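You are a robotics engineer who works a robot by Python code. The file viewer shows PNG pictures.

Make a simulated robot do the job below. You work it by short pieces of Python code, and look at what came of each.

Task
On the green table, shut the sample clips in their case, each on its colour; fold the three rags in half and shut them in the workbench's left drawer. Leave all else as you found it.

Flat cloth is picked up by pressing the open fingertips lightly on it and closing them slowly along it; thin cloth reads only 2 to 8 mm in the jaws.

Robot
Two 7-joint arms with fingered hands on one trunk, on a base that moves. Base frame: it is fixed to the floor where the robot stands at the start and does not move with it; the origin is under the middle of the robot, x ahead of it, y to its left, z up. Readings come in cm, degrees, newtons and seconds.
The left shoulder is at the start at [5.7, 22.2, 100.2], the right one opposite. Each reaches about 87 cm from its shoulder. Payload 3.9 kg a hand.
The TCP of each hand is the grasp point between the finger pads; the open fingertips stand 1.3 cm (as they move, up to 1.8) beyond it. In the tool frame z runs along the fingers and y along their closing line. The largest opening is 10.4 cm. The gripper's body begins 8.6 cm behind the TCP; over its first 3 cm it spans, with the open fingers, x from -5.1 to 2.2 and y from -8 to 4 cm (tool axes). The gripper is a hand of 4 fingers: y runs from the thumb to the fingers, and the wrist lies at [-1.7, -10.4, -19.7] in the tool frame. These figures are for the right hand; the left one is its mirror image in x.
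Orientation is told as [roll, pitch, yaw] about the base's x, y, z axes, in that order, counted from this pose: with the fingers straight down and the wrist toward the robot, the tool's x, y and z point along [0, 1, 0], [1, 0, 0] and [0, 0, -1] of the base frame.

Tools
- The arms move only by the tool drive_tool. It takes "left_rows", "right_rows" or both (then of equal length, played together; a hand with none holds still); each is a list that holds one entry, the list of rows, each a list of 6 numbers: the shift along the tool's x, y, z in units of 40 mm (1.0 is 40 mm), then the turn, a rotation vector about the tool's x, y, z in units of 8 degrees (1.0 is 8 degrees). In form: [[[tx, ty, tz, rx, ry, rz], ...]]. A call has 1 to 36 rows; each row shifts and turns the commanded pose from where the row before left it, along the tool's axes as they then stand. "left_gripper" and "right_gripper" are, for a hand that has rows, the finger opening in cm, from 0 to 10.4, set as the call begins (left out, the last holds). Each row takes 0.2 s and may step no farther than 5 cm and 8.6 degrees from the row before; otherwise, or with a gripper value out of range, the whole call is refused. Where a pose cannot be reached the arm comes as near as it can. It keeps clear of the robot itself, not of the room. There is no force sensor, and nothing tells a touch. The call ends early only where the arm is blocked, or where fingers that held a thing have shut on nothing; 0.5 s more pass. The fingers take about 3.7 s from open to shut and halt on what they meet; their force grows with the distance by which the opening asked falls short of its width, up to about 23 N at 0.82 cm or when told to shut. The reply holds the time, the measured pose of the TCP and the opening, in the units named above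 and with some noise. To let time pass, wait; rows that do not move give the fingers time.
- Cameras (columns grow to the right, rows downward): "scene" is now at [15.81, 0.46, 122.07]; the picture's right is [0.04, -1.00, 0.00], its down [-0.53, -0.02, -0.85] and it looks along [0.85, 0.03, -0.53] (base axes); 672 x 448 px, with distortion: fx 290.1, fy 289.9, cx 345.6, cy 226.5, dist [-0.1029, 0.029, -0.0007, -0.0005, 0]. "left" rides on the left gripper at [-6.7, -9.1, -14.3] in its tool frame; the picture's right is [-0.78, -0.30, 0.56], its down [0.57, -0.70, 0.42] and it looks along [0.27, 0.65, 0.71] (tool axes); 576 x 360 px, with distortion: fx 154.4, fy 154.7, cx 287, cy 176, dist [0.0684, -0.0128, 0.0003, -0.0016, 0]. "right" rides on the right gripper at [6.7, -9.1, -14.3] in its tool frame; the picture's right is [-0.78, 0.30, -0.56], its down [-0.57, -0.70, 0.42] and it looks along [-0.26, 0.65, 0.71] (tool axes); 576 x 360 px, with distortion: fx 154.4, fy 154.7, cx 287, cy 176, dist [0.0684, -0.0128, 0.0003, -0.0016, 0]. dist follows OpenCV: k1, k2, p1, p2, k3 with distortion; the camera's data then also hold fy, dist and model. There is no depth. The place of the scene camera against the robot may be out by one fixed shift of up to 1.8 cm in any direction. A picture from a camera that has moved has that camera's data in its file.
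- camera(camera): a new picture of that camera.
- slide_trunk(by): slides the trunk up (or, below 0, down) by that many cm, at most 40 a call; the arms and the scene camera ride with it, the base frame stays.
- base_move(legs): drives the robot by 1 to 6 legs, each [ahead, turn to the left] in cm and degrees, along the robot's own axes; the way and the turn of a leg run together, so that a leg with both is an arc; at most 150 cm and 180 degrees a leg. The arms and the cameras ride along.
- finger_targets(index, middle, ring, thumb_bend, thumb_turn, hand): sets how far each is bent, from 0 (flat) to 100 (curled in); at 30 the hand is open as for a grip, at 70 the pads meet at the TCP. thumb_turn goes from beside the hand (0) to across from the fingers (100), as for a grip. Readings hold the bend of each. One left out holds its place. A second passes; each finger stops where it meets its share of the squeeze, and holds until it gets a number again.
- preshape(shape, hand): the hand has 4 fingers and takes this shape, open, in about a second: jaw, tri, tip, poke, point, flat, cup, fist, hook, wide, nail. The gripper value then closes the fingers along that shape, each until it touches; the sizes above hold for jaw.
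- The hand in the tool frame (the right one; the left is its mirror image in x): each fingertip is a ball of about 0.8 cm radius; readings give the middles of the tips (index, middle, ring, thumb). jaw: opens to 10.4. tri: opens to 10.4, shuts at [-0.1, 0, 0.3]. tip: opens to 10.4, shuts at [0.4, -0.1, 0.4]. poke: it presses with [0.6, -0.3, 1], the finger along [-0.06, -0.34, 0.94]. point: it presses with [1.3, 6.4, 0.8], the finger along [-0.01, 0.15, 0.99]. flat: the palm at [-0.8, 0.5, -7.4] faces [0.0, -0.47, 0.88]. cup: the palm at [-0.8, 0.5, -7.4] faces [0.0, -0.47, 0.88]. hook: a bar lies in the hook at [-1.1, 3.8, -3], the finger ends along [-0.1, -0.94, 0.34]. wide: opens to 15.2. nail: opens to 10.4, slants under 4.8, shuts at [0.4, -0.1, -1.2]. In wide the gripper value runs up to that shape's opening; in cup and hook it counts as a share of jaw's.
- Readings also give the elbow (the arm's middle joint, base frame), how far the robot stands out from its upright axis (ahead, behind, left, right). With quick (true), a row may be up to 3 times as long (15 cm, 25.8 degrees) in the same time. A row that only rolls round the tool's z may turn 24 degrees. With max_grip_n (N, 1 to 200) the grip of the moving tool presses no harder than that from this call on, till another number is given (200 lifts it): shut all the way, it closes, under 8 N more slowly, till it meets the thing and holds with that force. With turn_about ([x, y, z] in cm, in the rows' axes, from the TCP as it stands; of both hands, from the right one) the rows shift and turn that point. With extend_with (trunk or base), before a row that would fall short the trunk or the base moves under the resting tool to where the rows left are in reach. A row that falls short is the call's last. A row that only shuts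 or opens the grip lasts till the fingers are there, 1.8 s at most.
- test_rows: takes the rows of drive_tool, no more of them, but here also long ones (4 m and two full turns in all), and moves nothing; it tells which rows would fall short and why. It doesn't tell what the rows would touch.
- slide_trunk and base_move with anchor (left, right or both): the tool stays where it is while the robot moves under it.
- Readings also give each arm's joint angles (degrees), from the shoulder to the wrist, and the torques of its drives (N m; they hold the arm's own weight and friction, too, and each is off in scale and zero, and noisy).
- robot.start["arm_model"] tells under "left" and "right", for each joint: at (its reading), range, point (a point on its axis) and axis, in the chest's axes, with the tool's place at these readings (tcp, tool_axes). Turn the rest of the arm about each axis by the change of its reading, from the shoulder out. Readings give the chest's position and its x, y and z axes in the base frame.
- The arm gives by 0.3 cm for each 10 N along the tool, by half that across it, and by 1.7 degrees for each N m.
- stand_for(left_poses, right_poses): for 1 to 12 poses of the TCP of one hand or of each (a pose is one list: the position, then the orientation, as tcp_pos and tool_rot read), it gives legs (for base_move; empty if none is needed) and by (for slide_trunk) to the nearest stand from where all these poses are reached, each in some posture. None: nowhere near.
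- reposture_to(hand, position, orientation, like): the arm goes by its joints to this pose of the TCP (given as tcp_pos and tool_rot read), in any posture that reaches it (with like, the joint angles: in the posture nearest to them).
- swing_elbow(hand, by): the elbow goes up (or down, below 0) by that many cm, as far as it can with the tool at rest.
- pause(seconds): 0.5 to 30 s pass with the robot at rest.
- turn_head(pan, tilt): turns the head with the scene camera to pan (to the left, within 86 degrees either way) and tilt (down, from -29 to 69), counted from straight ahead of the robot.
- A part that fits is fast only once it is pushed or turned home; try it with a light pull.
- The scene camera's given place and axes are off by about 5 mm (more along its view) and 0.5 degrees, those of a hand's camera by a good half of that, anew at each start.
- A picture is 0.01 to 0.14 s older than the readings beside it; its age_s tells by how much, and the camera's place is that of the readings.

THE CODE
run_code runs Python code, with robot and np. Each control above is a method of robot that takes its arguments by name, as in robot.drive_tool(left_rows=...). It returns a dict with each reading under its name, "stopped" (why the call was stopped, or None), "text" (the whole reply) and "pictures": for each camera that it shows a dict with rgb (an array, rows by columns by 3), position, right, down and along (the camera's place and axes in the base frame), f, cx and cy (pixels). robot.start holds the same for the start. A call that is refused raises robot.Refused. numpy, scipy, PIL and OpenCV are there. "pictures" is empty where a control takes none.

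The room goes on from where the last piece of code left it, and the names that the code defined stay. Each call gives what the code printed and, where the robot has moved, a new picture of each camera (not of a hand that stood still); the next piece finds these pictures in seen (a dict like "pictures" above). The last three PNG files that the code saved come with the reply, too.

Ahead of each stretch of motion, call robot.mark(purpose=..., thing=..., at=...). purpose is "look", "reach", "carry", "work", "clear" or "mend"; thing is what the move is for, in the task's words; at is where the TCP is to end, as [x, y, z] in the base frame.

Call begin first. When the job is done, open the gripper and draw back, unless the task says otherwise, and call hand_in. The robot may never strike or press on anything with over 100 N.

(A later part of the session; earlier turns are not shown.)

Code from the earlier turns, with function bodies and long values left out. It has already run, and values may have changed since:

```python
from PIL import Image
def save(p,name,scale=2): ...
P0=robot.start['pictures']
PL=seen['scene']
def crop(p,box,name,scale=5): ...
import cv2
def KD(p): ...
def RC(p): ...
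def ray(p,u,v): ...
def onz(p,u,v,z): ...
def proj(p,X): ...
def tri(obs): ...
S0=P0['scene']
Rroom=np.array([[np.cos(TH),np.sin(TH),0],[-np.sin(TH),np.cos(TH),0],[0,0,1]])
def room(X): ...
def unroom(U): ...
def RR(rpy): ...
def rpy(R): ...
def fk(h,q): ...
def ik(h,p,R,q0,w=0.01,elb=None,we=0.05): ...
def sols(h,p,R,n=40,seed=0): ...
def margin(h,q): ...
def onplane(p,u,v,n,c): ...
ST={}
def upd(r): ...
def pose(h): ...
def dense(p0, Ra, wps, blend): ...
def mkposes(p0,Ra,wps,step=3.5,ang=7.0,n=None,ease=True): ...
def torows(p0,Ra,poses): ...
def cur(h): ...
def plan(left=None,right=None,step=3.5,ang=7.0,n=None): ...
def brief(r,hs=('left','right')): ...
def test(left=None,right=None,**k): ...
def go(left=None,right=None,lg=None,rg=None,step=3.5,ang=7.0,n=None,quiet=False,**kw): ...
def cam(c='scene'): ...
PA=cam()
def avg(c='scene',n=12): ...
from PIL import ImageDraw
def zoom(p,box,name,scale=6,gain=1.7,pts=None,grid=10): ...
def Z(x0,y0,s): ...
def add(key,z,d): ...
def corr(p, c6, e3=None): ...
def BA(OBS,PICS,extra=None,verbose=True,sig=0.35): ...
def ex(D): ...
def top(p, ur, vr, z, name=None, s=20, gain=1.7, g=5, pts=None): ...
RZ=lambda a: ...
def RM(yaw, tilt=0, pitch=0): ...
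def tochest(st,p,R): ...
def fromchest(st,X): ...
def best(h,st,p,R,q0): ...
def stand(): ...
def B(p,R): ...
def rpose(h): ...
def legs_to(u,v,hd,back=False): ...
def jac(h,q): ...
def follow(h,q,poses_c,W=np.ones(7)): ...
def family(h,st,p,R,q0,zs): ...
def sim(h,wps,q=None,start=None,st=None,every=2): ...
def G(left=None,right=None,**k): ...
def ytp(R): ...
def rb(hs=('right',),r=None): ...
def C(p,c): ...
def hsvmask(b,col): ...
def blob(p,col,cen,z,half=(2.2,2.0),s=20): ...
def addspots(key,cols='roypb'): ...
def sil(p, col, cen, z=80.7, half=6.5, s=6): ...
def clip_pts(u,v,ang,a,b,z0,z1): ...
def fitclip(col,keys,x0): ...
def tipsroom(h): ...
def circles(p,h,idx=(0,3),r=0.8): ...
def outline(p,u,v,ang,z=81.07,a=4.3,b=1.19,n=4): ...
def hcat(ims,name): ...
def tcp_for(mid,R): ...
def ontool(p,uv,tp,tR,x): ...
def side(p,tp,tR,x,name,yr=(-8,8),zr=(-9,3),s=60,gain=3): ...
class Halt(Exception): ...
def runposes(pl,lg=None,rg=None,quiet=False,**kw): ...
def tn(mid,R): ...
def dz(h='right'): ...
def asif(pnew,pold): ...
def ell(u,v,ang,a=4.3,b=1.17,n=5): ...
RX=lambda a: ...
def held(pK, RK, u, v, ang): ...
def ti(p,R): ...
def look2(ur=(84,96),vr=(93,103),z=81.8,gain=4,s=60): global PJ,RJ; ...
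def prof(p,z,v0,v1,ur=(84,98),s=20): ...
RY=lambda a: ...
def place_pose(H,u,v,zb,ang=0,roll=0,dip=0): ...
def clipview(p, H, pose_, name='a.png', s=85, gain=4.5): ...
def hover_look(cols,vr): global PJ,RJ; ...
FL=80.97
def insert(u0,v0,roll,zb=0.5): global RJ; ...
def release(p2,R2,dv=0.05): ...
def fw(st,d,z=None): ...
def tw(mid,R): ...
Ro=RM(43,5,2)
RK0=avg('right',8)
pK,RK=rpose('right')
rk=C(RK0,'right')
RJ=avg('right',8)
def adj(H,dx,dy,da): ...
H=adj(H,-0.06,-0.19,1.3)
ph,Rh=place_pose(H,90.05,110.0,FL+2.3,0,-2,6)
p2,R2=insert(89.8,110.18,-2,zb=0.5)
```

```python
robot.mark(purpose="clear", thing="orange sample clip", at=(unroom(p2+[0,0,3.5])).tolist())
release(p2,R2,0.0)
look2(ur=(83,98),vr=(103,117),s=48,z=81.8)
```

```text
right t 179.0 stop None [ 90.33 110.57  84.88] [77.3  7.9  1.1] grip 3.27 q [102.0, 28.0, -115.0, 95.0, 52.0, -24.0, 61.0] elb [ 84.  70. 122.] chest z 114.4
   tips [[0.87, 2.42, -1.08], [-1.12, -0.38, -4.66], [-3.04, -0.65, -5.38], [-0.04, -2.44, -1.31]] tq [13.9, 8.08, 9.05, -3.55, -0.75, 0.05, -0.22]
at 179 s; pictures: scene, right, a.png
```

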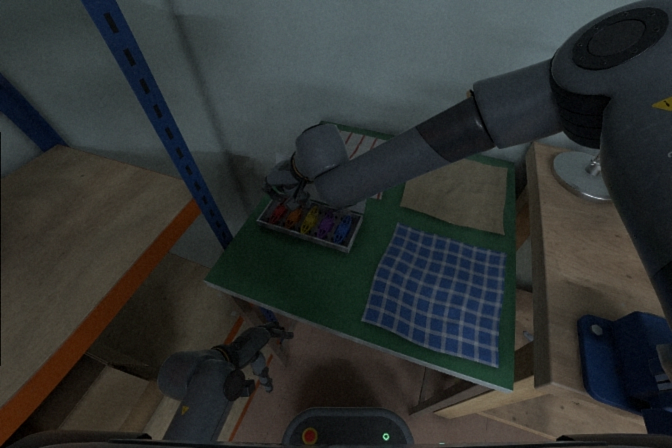

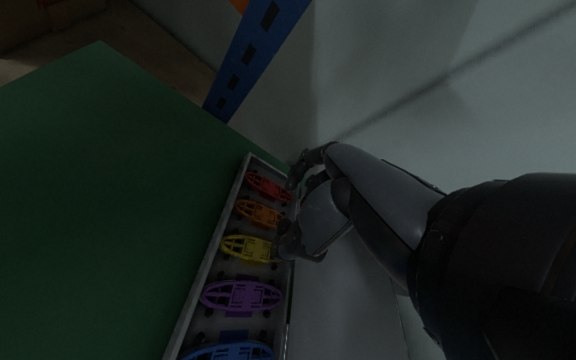

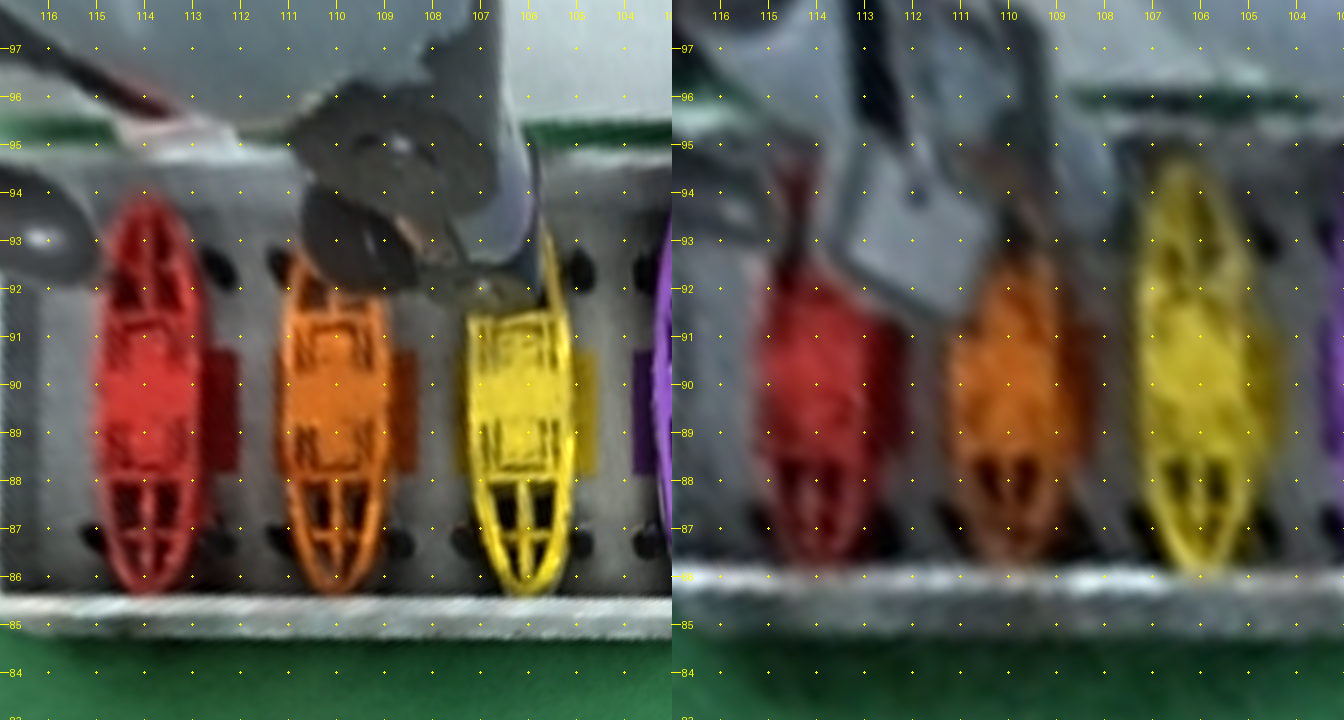

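```python
robot.mark(purpose="reach", thing="lid of the case", at=unroom([101,106,91]).tolist())
Rl=RM(72,4,8)
G(right=[((89.5,108,92),RM(75,6,4)),((93,106.5,96.5),Rl)],step=3.5)
upd(robot.preshape(shape='poke',hand='right')); print(ST['right_fingertips'],ST['right_grip_width'])
IDX=np.array(ST['right_fingertips'][0])
PJ=avg('scene',8); pf=C(PJ,'scene')
def lidpts(th,u0=95.3,z0=82.45,L=9.9): return [unroom([u0-L*np.cos(np.radians(th)),v,z0+L*np.sin(np.radians(th))]) for v in (94.9,117.1)]+[unroom([u0,v,z0]) for v in (94.9,117.1)]
zoom(pf,(245,110,400,260),'a.png',7,gain=3,pts=proj(pf,lidpts(108.5)))
RJ=avg('right',8); rf=C(RJ,'right'); zoom(rf,(170,110,370,330),'b.png',5,gain=3,pts=proj(rf,lidpts(108.5)))
```

```text
right t 180.5 stop None [ 93.24 106.44  96.47] [72.1  3.9  8.1] grip 3.27 q [111.0, 46.0, -113.0, 108.0, 59.0, -21.0, 60.0] elb [ 84.  62. 129.] chest z 114.36
   tips [[0.87, 2.42, -1.08], [-1.12, -0.38, -4.66], [-3.04, -0.65, -5.38], [-0.04, -2.44, -1.31]] tq [14.11, 7.21, 9.17, -3.75, -0.86, 0.33, -0.16]
[[0.65, -0.72, 0.01], [-1.05, -0.27, -3.98], [-3.0, -0.74, -4.88], [1.82, 0.17, -3.43]] 0.0
at 182 s; pictures: scene, right, a.png, b.png
```

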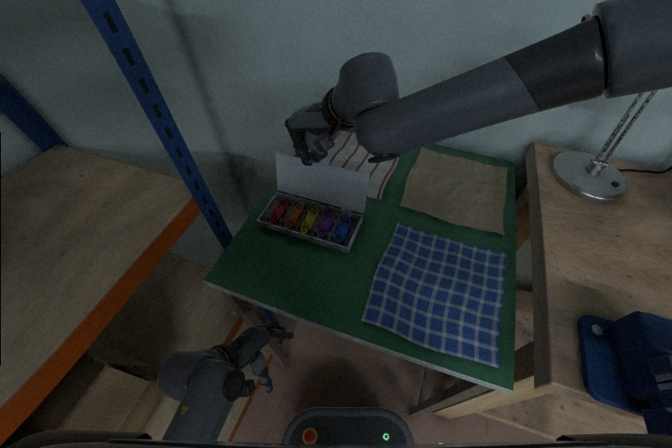

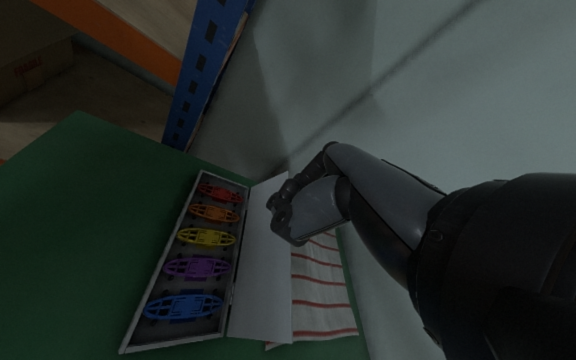

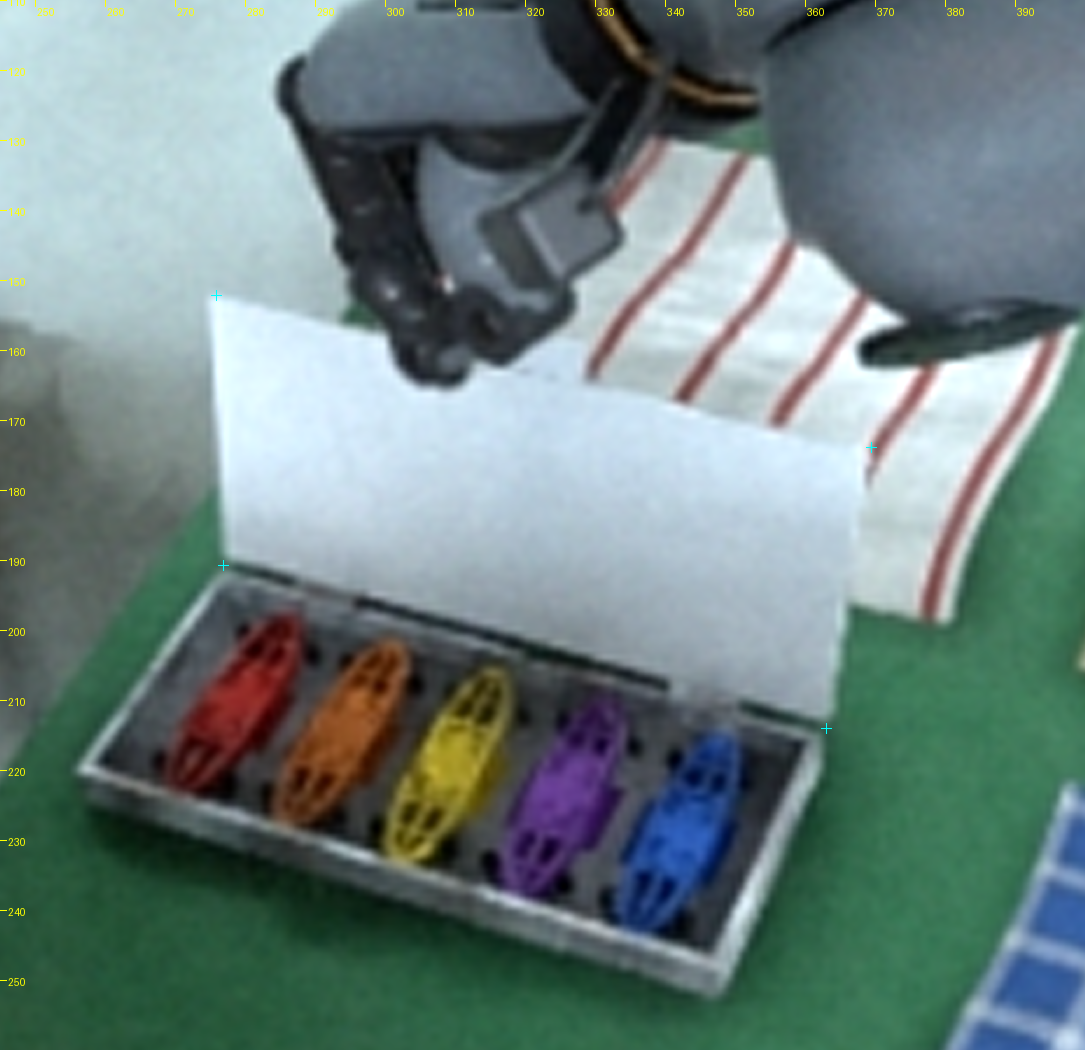

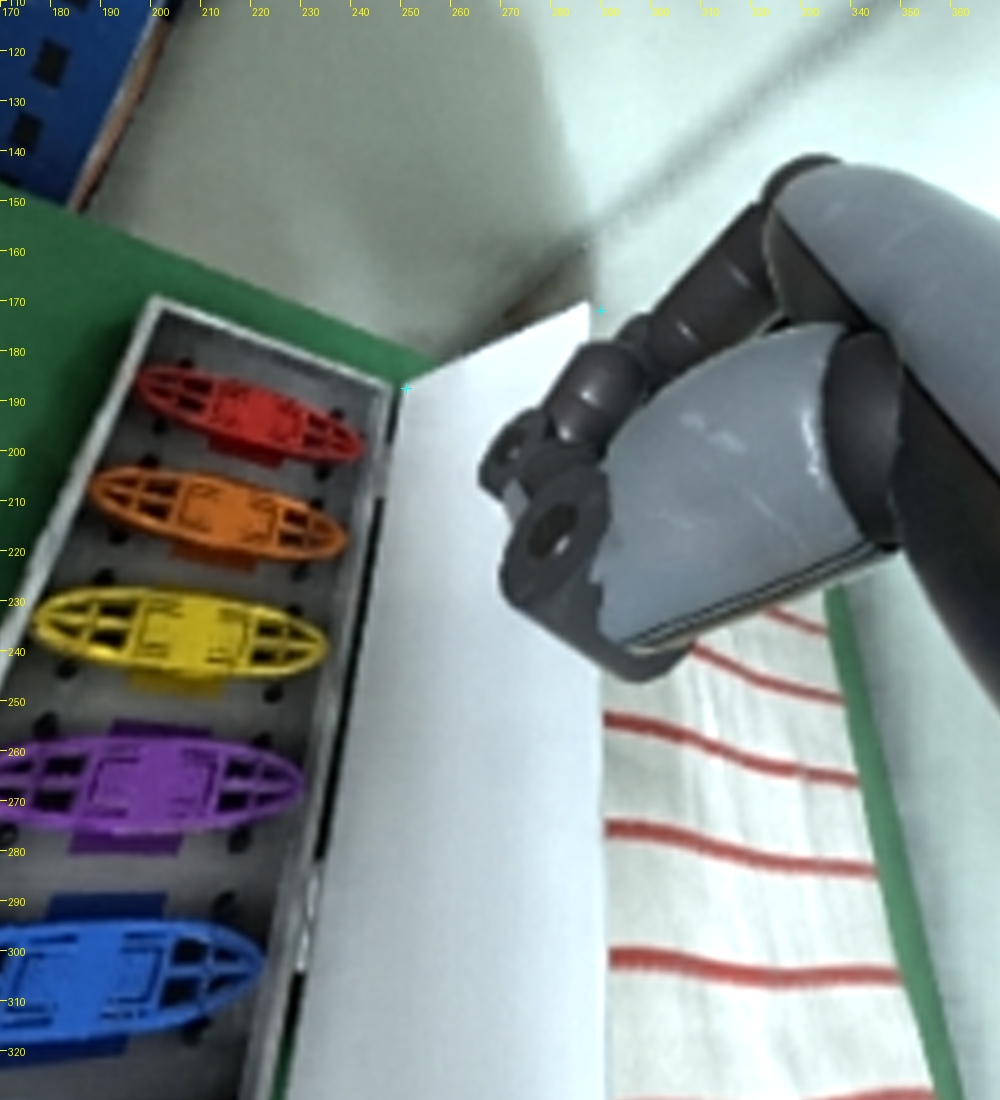

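```python
G(right=[(ti([101.3,106.1,95.6],Rl),Rl,3.2),(ti([101.5,106.1,91.1],Rl),Rl,1.8)])
robot.mark(purpose="work", thing="lid of the case", at=unroom([87,107,84]).tolist())
def arc(th,r=8.6,n=1.2): t=np.radians(th); return [95.3-r*np.cos(t)+n*np.sin(t),106.1,82.45+r*np.sin(t)+n*np.cos(t)]
G(right=[(ti([98.5,106.1,91.1],Rl),Rl,1.0)]+[(ti(arc(t),Rl),Rl,1.6) for t in (90,80,70,60,50,40,30,20,14)])
print('dev',dz())
PJ=avg('scene',8); pf=C(PJ,'scene'); RJ=avg('right',8)
zoom(pf,(235,150,390,280),'a.png',7,gain=3); zoom(RJ,(170,110,370,330),'b.png',5,gain=3)
```

```text
right t 183.9 stop None [102.48 106.6   91.16] [72.2  3.9  7.9] grip 0.0 q [105.0, 37.0, -116.0, 88.0, 84.0, -12.0, 32.0] elb [ 85.  66. 125.] chest z 114.43
   tips [[0.62, 0.0, 0.26], [-1.07, -0.26, -4.6], [-3.05, -0.68, -5.43], [0.76, -0.45, -4.04]] tq [16.2, 9.39, 8.36, -4.36, -0.99, 0.67, -0.1]
right t 186.8 stop None [ 88.27 106.59  85.77] [72.   3.9  8.2] grip 0.0 q [86.0, 42.0, -103.0, 109.0, 31.0, -32.0, 69.0] elb [ 86.  61. 117.] chest z 114.51
   tips [[0.62, 0.0, 0.26], [-1.07, -0.26, -4.6], [-3.05, -0.68, -5.43], [0.65, -0.3, -4.02]] tq [13.21, 6.23, 10.72, -0.91, -1.22, 0.07, -0.12]
dev [ 0.2   0.01 -0.08]
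at 187 s; pictures: scene, right, a.png, b.png
```

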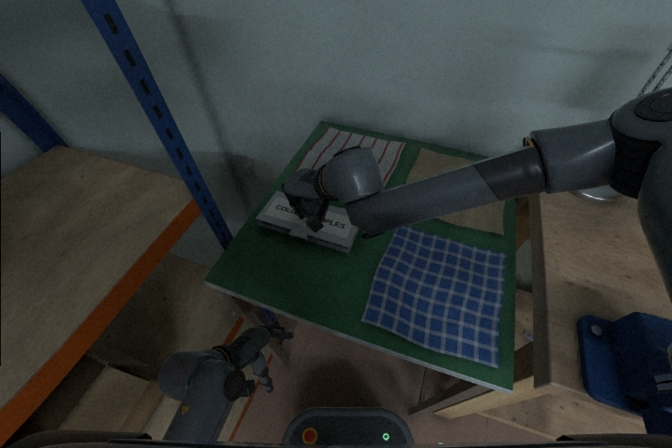

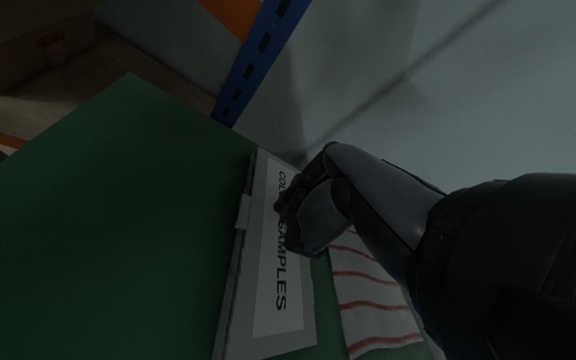

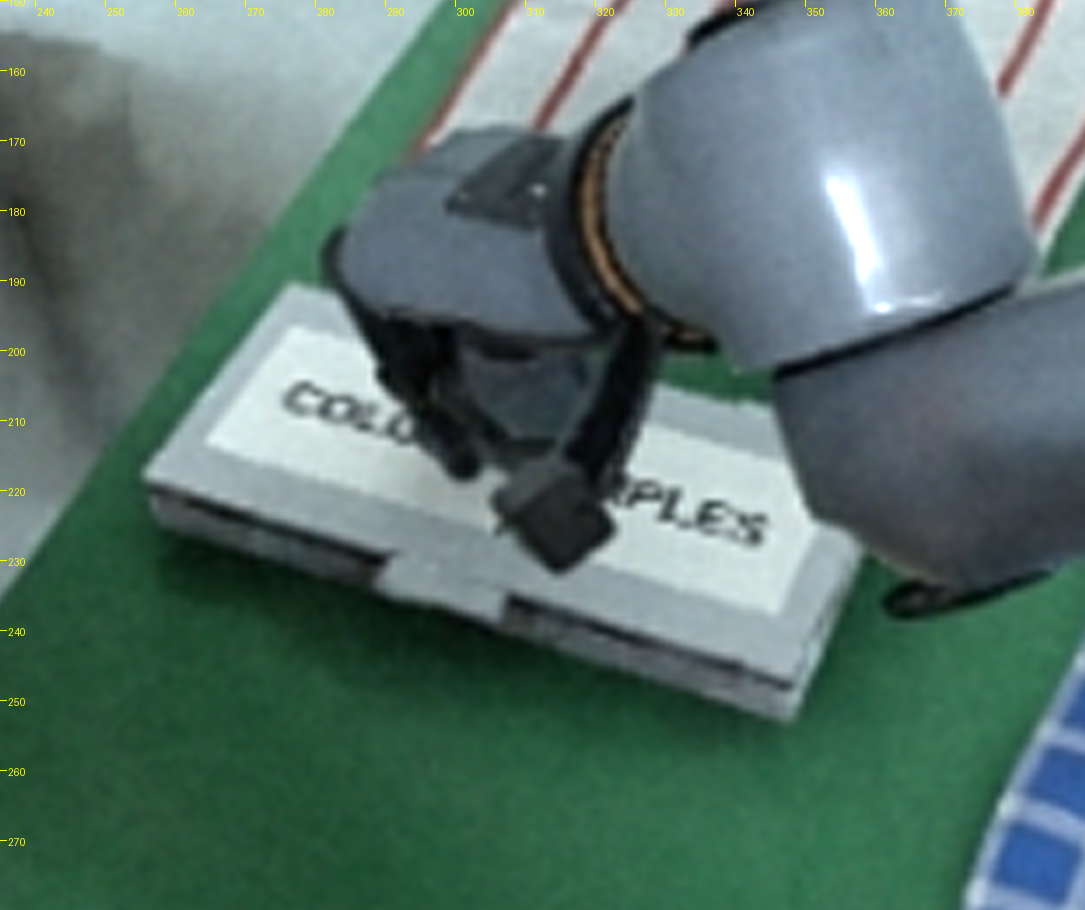

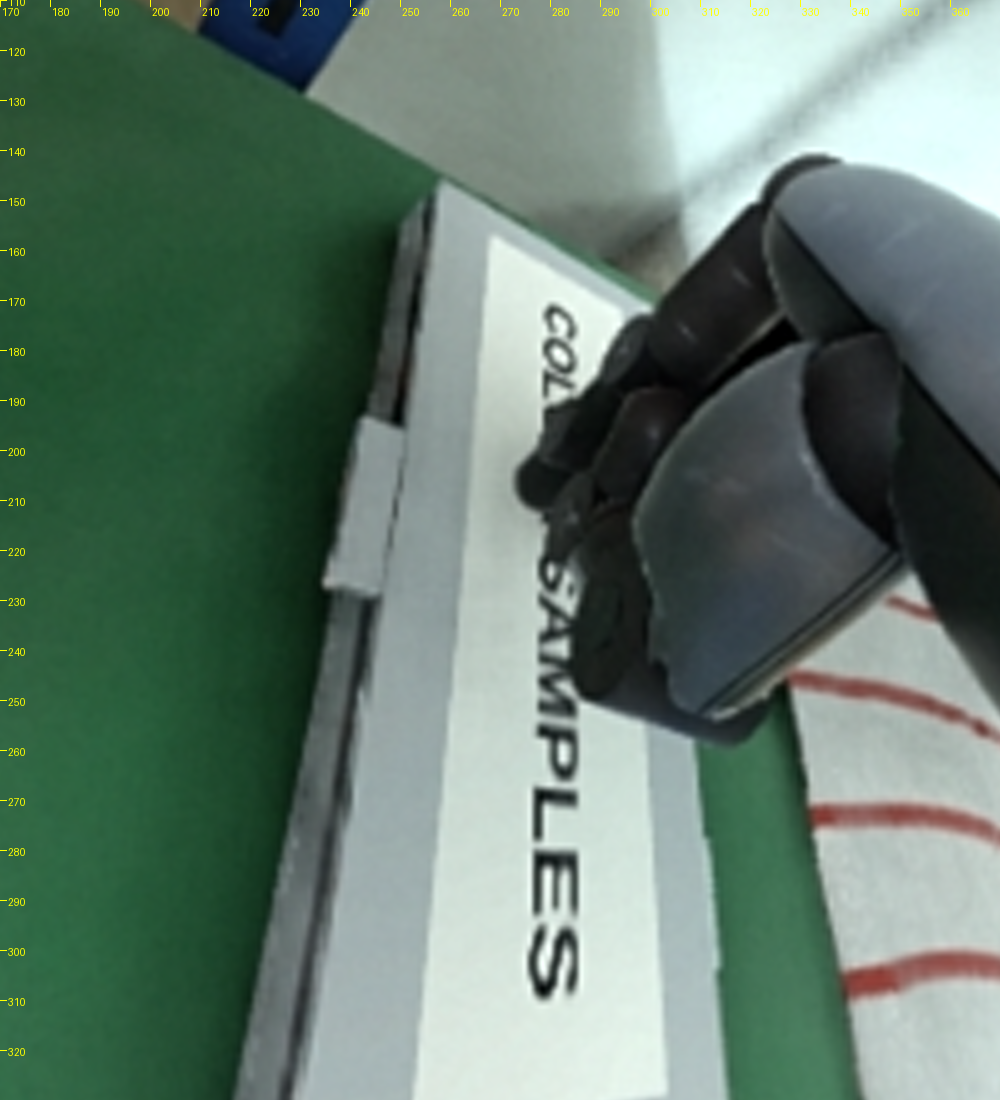

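```python
IDX=np.array(ST['right_fingertips'][0]); Rl=RM(72,3,14)
RL0=C(RJ,'right'); PL0=pf
G(right=[(ti([86.4,106.1,84.6],Rl),Rl,0.7),(ti([86.4,106.1,83.3],Rl),Rl,0.25)])
print('dev',dz(),tipsroom('right')[0])
def lidlook():
    global PJ,RJ
    PJ=avg('scene',8); RJ=avg('right',8)
    zoom(PJ,(245,200,375,265),'a.png',9,gain=3.5); zoom(RJ,(200,130,340,330),'b.png',5,gain=3.5)
lidlook()
```

```text
right t 188.8 stop None [ 87.17 105.95  84.06] [72.1  2.7 14.3] grip 0.0 q [75.0, 44.0, -99.0, 110.0, 15.0, -31.0, 75.0] elb [ 86.  59. 112.] chest z 114.46
   tips [[0.62, 0.0, 0.26], [-1.07, -0.26, -4.6], [-3.05, -0.68, -5.43], [0.65, -0.3, -4.02]] tq [8.91, 4.17, 5.75, 0.31, -0.21, -0.01, -0.25]
dev [0.22 0.1  0.48] [ 86.61 106.2   83.78]
at 189 s; pictures: scene, right, a.png, b.png
```

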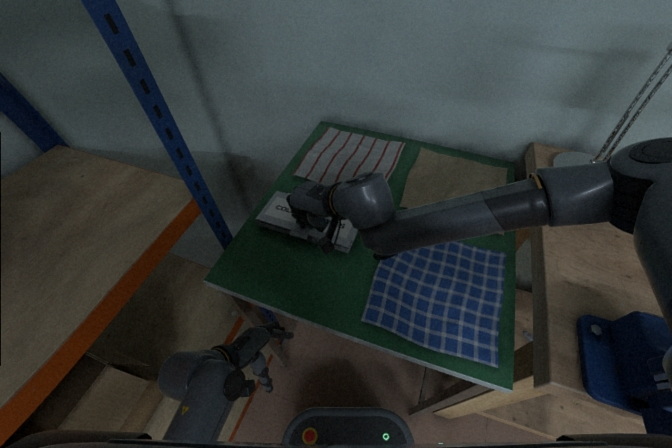

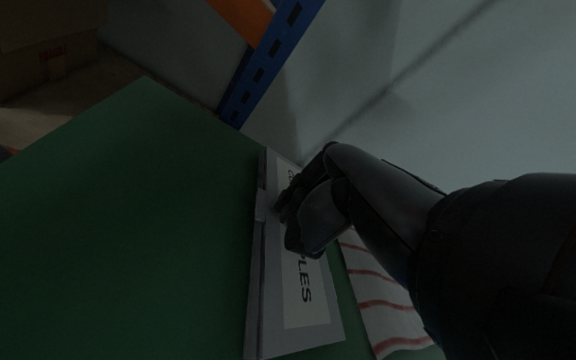

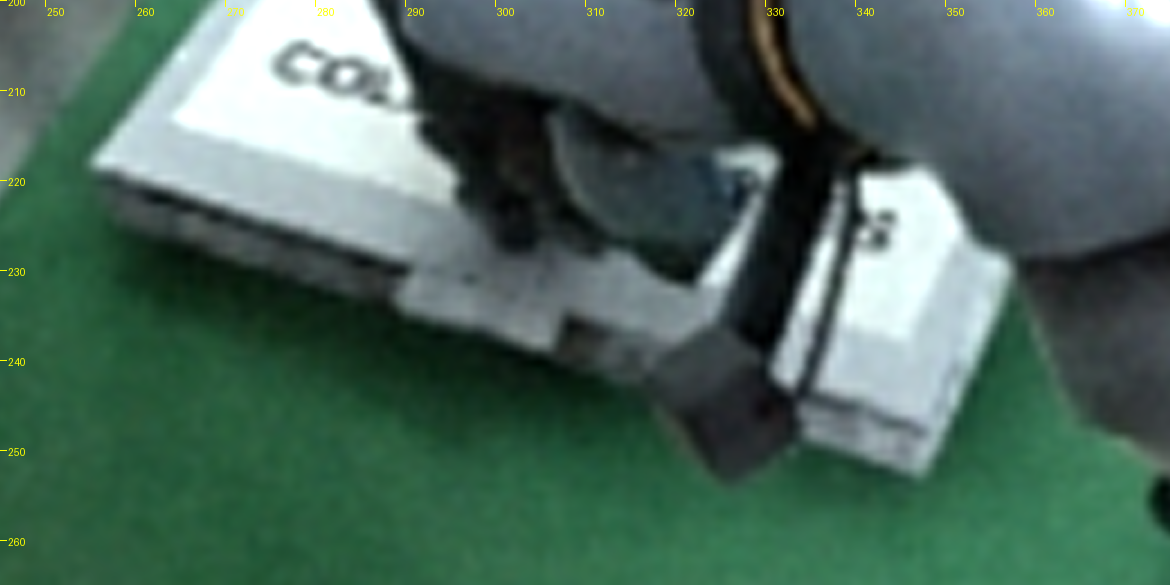

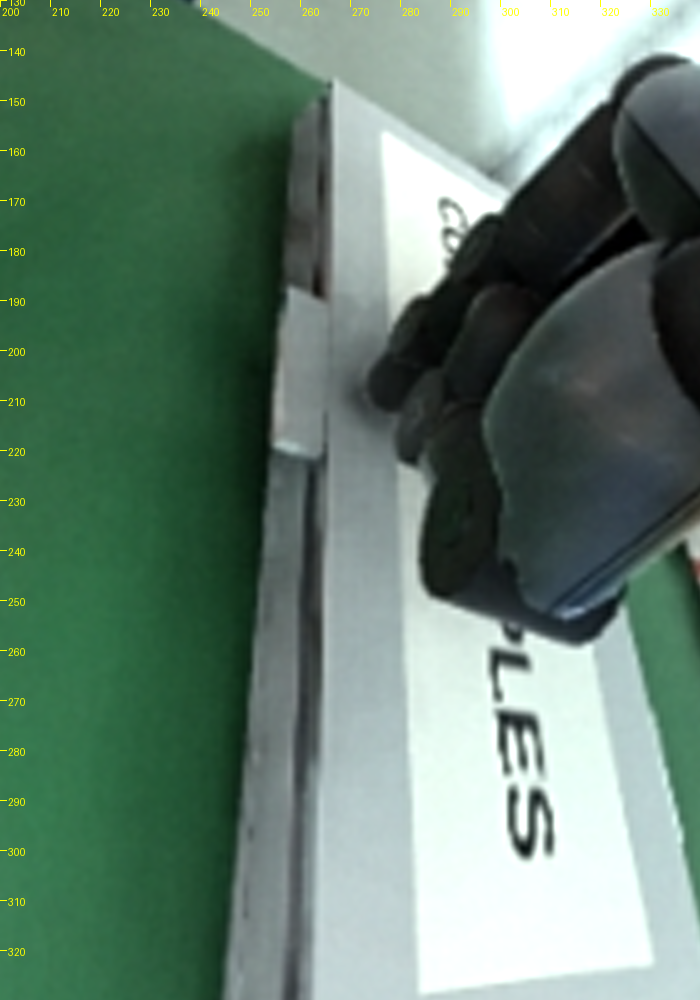

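```python
rf=C(RJ,'right'); pf=C(PJ,'scene')
def front(p,u,name=None,vr=(92,120),zr=(79.5,84),s=48,gain=4):
    V,Zz=np.meshgrid(vr[1]-np.arange(int((vr[1]-vr[0])*s))/s,zr[1]-np.arange(int((zr[1]-zr[0])*s))/s)
    X=np.stack([np.full_like(V,u),V,Zz],-1).reshape(-1,3)@Rroom; uv=proj(p,X).astype(np.float32)
    b=cv2.remap(p['rgbf'].astype(np.float32),uv[:,0].reshape(V.shape),uv[:,1].reshape(V.shape),cv2.INTER_CUBIC)
    im=Image.fromarray(np.clip(b*gain,0,255).astype(np.uint8)); d=ImageDraw.Draw(im)
    for z in np.arange(np.ceil(zr[0]),zr[1],1):
        d.text((0,(zr[1]-z)*s-5),'%g'%z,fill='yellow')
        for v in range(vr[0],vr[1],1 if s>30 else 2): x,y=(vr[1]-v)*s,(zr[1]-z)*s; d.ellipse([x-1,y-1,x+1,y+1],fill='yellow')
    for v in range(vr[0],vr[1],2): d.text(((vr[1]-v)*s,0),str(v),fill='yellow')
    return im
def vcat(ims,name):
    o=Image.new('RGB',(max(i.width for i in ims),sum(i.height for i in ims)));y=0
    for i in ims:o.paste(i,(0,y));y+=i.height
    o.save(name)
vcat([front(p,85.3) for p in (RL0,rf,PL0,pf)],'a.png')
vcat([top(p,(83,97),(92,120),82.65,'b.png',s=34,gain=3,g=1) for p in (RL0,rf,PL0)],'b.png')
```

```text
at 189 s; pictures: a.png, b.png
```

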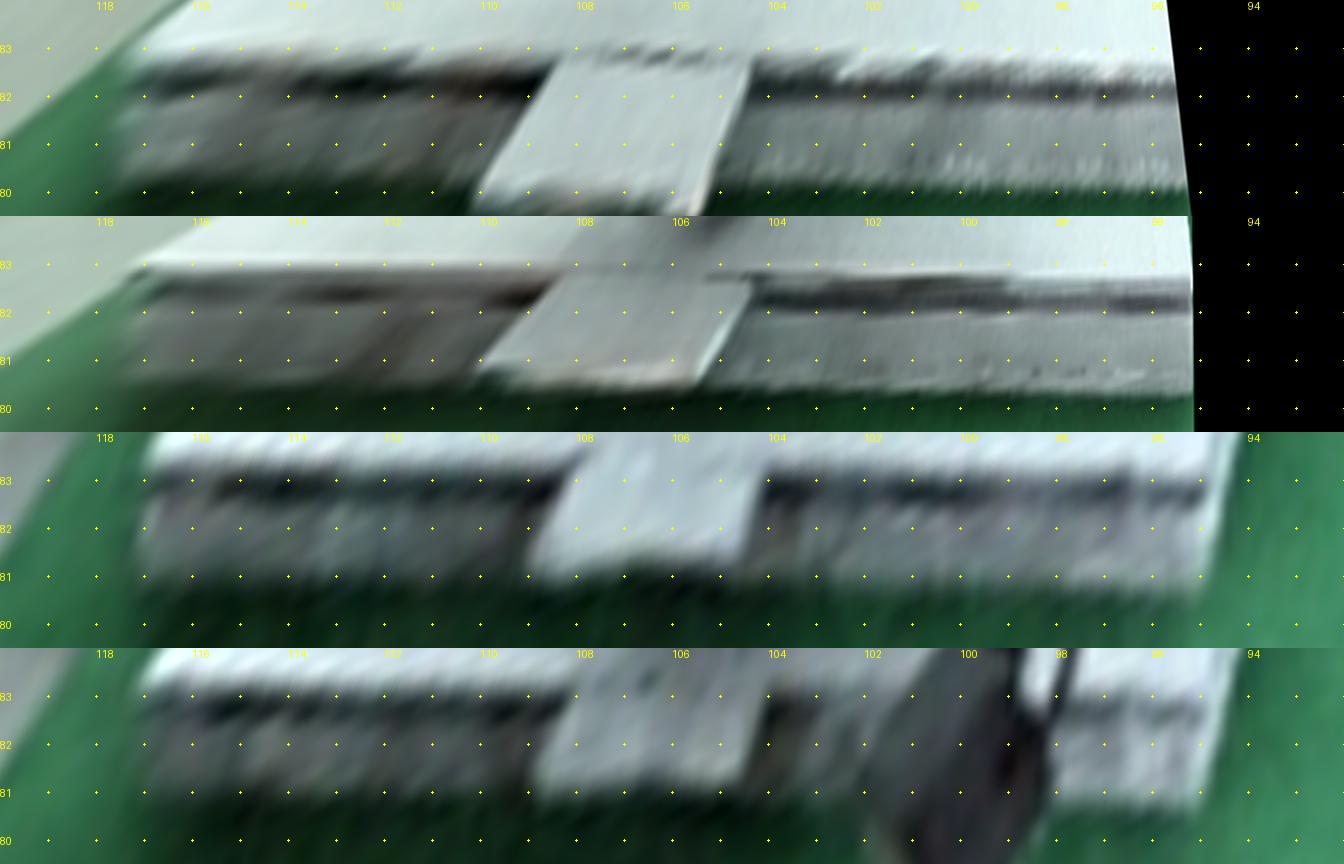

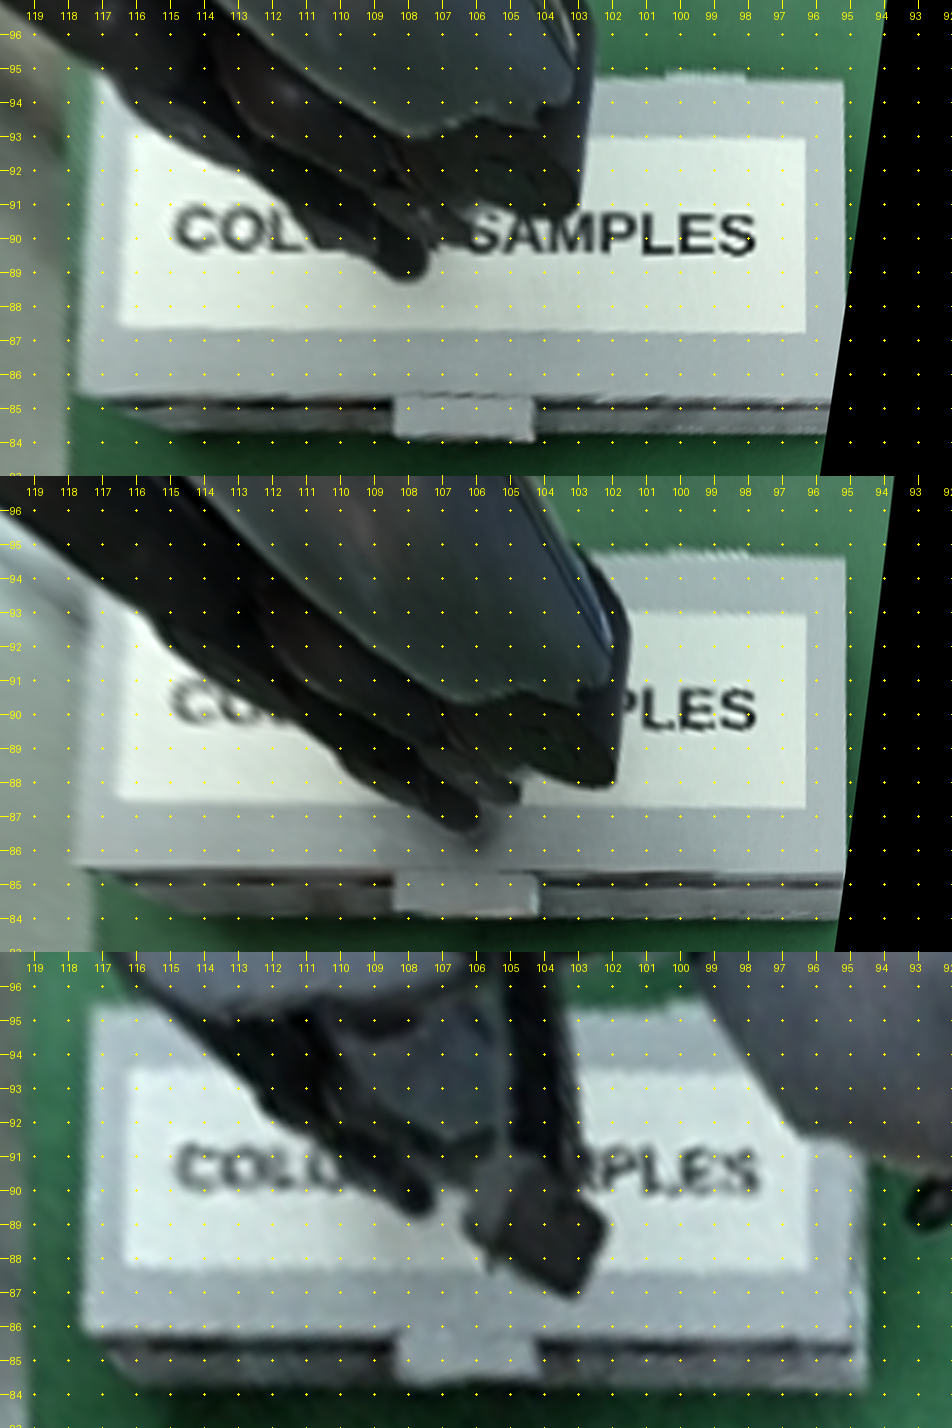

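```python
RL1,PL1=rf,pf
G(right=[(ti([86.35,106.05,82.8],Rl),Rl,0.17)])
print('dev',dz(),tipsroom('right')[0])
PL2=C(avg('scene',8),'scene'); RL2=C(avg('right',8),'right')
robot.mark(purpose="clear", thing="lid of the case", at=unroom([87.2,106,86]).tolist())
G(right=[(ti([86.4,106.1,84.0],Rl),Rl,0.6),(ti([86.4,106.1,85.5],Rl),Rl,1.0)])
PL3=C(avg('scene',12),'scene'); RL3=C(avg('right',12),'right')
vcat([front(p,85.3,vr=(96,120),s=40) for p in (RL0,RL1,RL2,RL3)]+[front(p,85.55,vr=(96,120),s=40) for p in (PL0,PL1,PL2,PL3)],'a.png')
for n,p in (('before',PL0),('18N',PL1),('35N',PL2),('after',PL3)):
    b=top(p,(83,87),(110,115),82.65,None,40).mean((1,2)); g=np.gradient(b); uu=87-np.arange(len(b))/40
    i=np.argmin(g[:80]); print(n,'lid edge u %.2f'%uu[i], 'bottom edge u %.2f'%uu[85+np.argmin(g[85:])])
```

```text
right t 189.7 stop None [ 87.13 105.86  83.78] [72.1  2.7 14.5] grip 0.0 q [75.0, 44.0, -99.0, 109.0, 14.0, -31.0, 75.0] elb [ 86.  58. 112.] chest z 114.45
   tips [[0.62, 0.0, 0.26], [-1.07, -0.26, -4.6], [-3.05, -0.68, -5.43], [0.65, -0.3, -4.02]] tq [7.67, 3.23, 3.42, 0.41, 0.16, -0.12, -0.3]
dev [0.23 0.05 0.7 ] [ 86.58 106.1   83.5 ]
right t 191.2 stop None [ 87.12 105.83  85.77] [72.1  2.7 14. ] grip 0.0 q [78.0, 46.0, -99.0, 112.0, 18.0, -32.0, 74.0] elb [ 86.  58. 113.] chest z 114.44
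   tips [[0.62, 0.0, 0.26], [-1.07, -0.26, -4.6], [-3.05, -0.68, -5.43], [0.65, -0.3, -4.02]] tq [13.12, 6.55, 10.19, 0.33, -0.98, -0.01, -0.17]
before lid edge u 85.72 bottom edge u 84.28
18N lid edge u 85.65 bottom edge u 84.28
35N lid edge u 85.50 bottom edge u 84.28
after lid edge u 85.47 bottom edge u 84.30
at 191 s; pictures: scene, right, a.png
```

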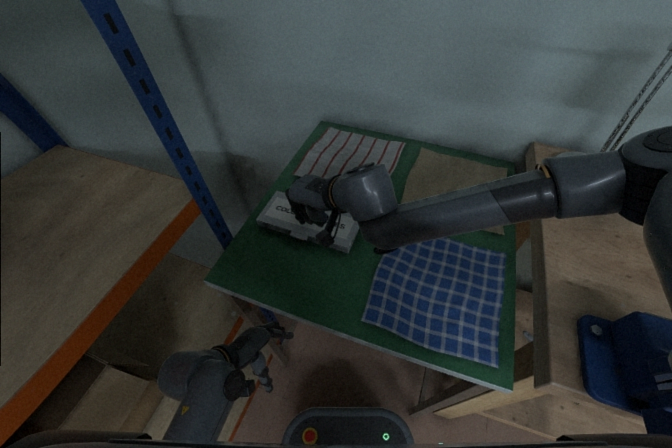

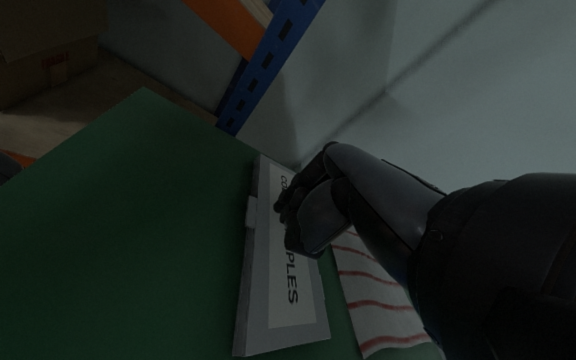

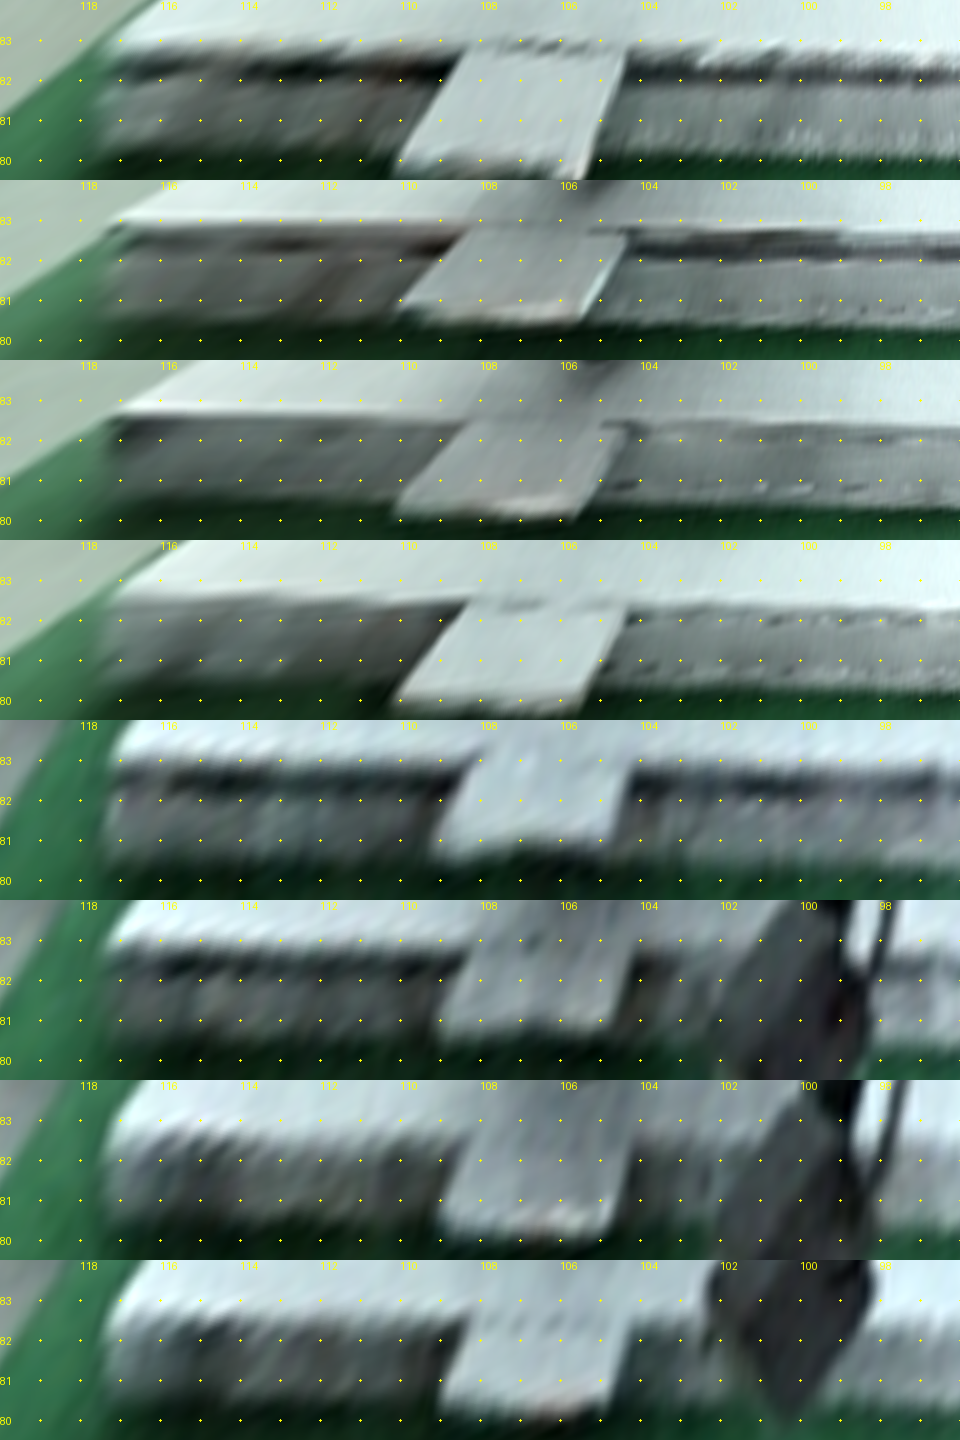

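```python
s0=C(S0,'scene'); pa=C(PA,'scene'); pl=C(PL,'scene'); l0=C(P0['left'],'left'); r0=C(P0['right'],'right')
zoom(s0,(175,245,245,295),'a.png',14,gain=2.5)
zoom(pl,(555,305,630,360),'b.png',13,gain=2.5)
def zim(p,box,s,gain=2.5): zoom(p,box,'t.png',s,gain); return Image.open('t.png').copy()
hcat([zim(l0,(285,90,335,145),12),zim(r0,(25,60,145,130),6)],'c.png')
import os; os.remove('t.png')
```

```text
at 191 s; pictures: a.png, b.png, c.png
```

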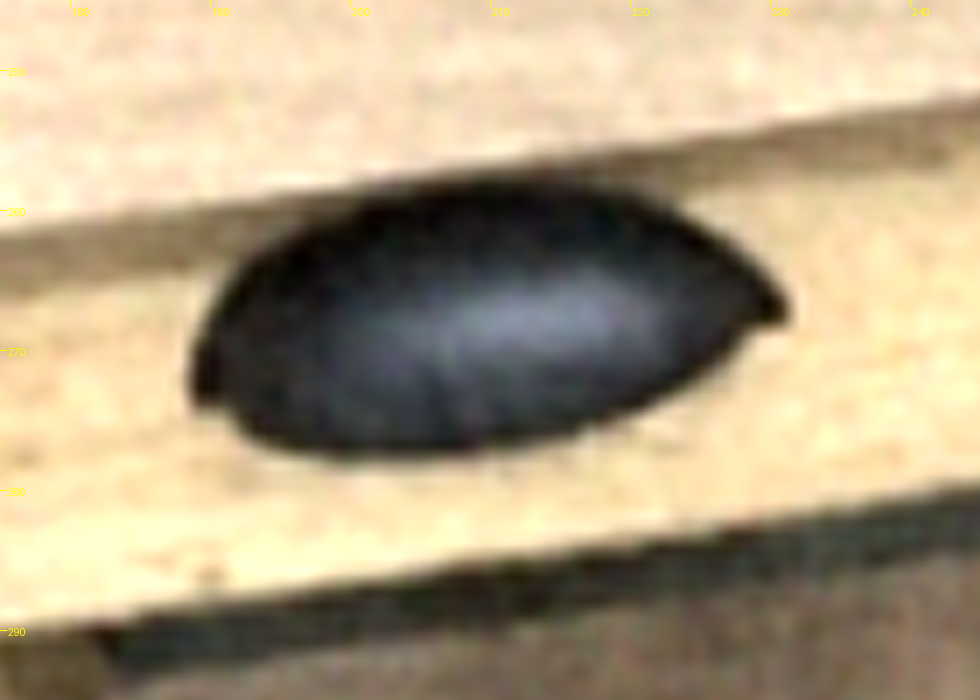

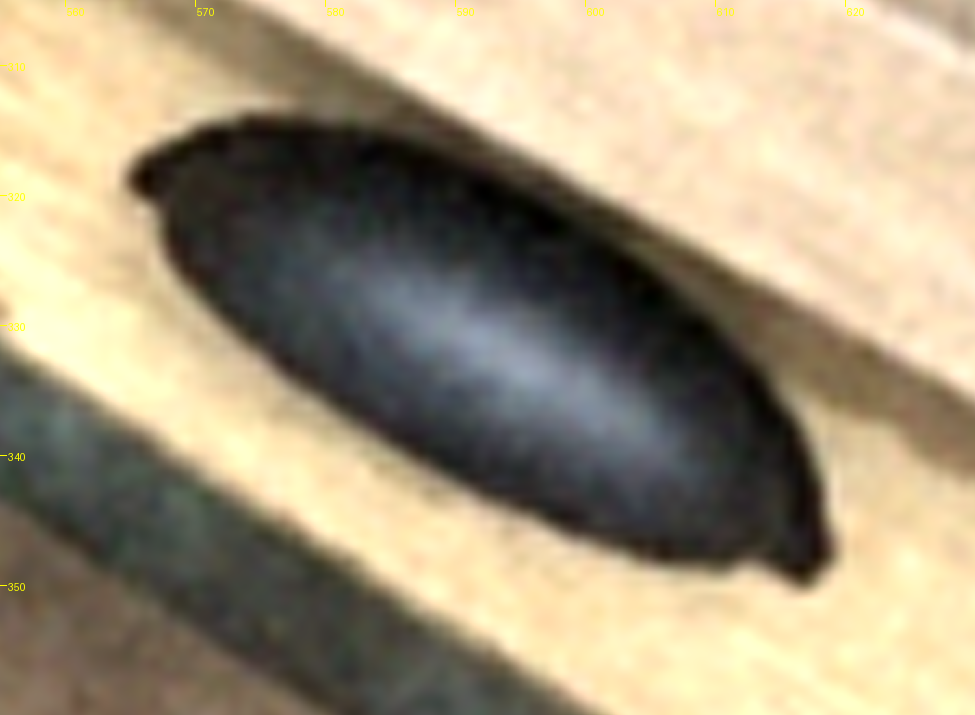

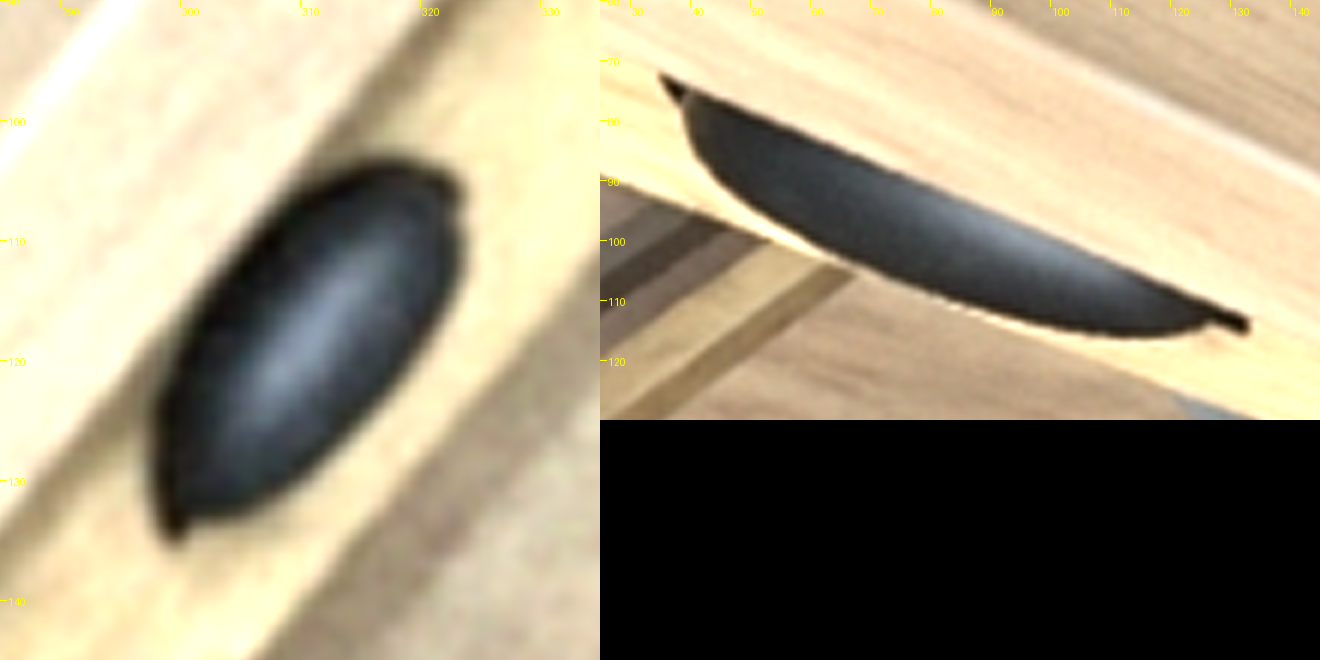

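```python
import inspect
print(stand()); print(rpose('right'), rpose('left'))
p=cam('scene')
print(p.keys())
```

```text
(np.float64(41.26227774783207), np.float64(78.61879504966203), np.float64(19.92468301535928), np.float64(114.44))
(array([ 87.12, 105.83,  85.77]), array([[-0.95,  0.29,  0.12],
       [ 0.31,  0.93,  0.22],
       [-0.05,  0.24, -0.97]])) (array([ 63.09, 103.55,  64.74]), array([[-0.19,  0.98, -0.02],
       [ 0.92,  0.17, -0.35],
       [-0.34, -0.09, -0.94]]))
dict_keys(['position', 'right', 'down', 'along', 'f', 'cx', 'cy', 'fy', 'dist', 'model', 'age_s', 'rgb'])
at 191 s; pictures: none, as the robot has not moved
```

```python
PS=avg('scene',8)
Image.fromarray(np.clip(PS['rgbf']*2,0,255).astype(np.uint8)).resize((1344,896),Image.BICUBIC).save('a.png')
top(C(PS,'scene'),(60,135),(50,125),80.7,'b.png',s=13,gain=2.2)
for n in ['s0','pa','pl','l0','r0']:
    p=globals()[n]; print(n,room(np.array(p['position'])).round(1))
obs=[(s0,190,274),(pl,565,319.5),(l0,299.5,135)]
X,e=tri(obs);print(room(X),e)
obs=[(s0,231,267.5),(pl,617.5,349.5),(l0,323,106),(r0,133,114.5)]
X,e=tri(obs);print(room(X),e)
```

```text
s0 [ 15.1  -3.8 121.1]
pa [ 12.7   5.1 135.5]
pl [ 10.3   7.9 121.8]
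l0 [ 40.8  28.1 103.8]
r0 [ 52.5  -3.1 106.2]
[74.72 20.31 75.79] [0.23, 0.49, 0.29]
[75.19 10.41 75.75] [0.31, 0.61, 0.25, 0.23]
at 191 s; pictures: a.png, b.png
```

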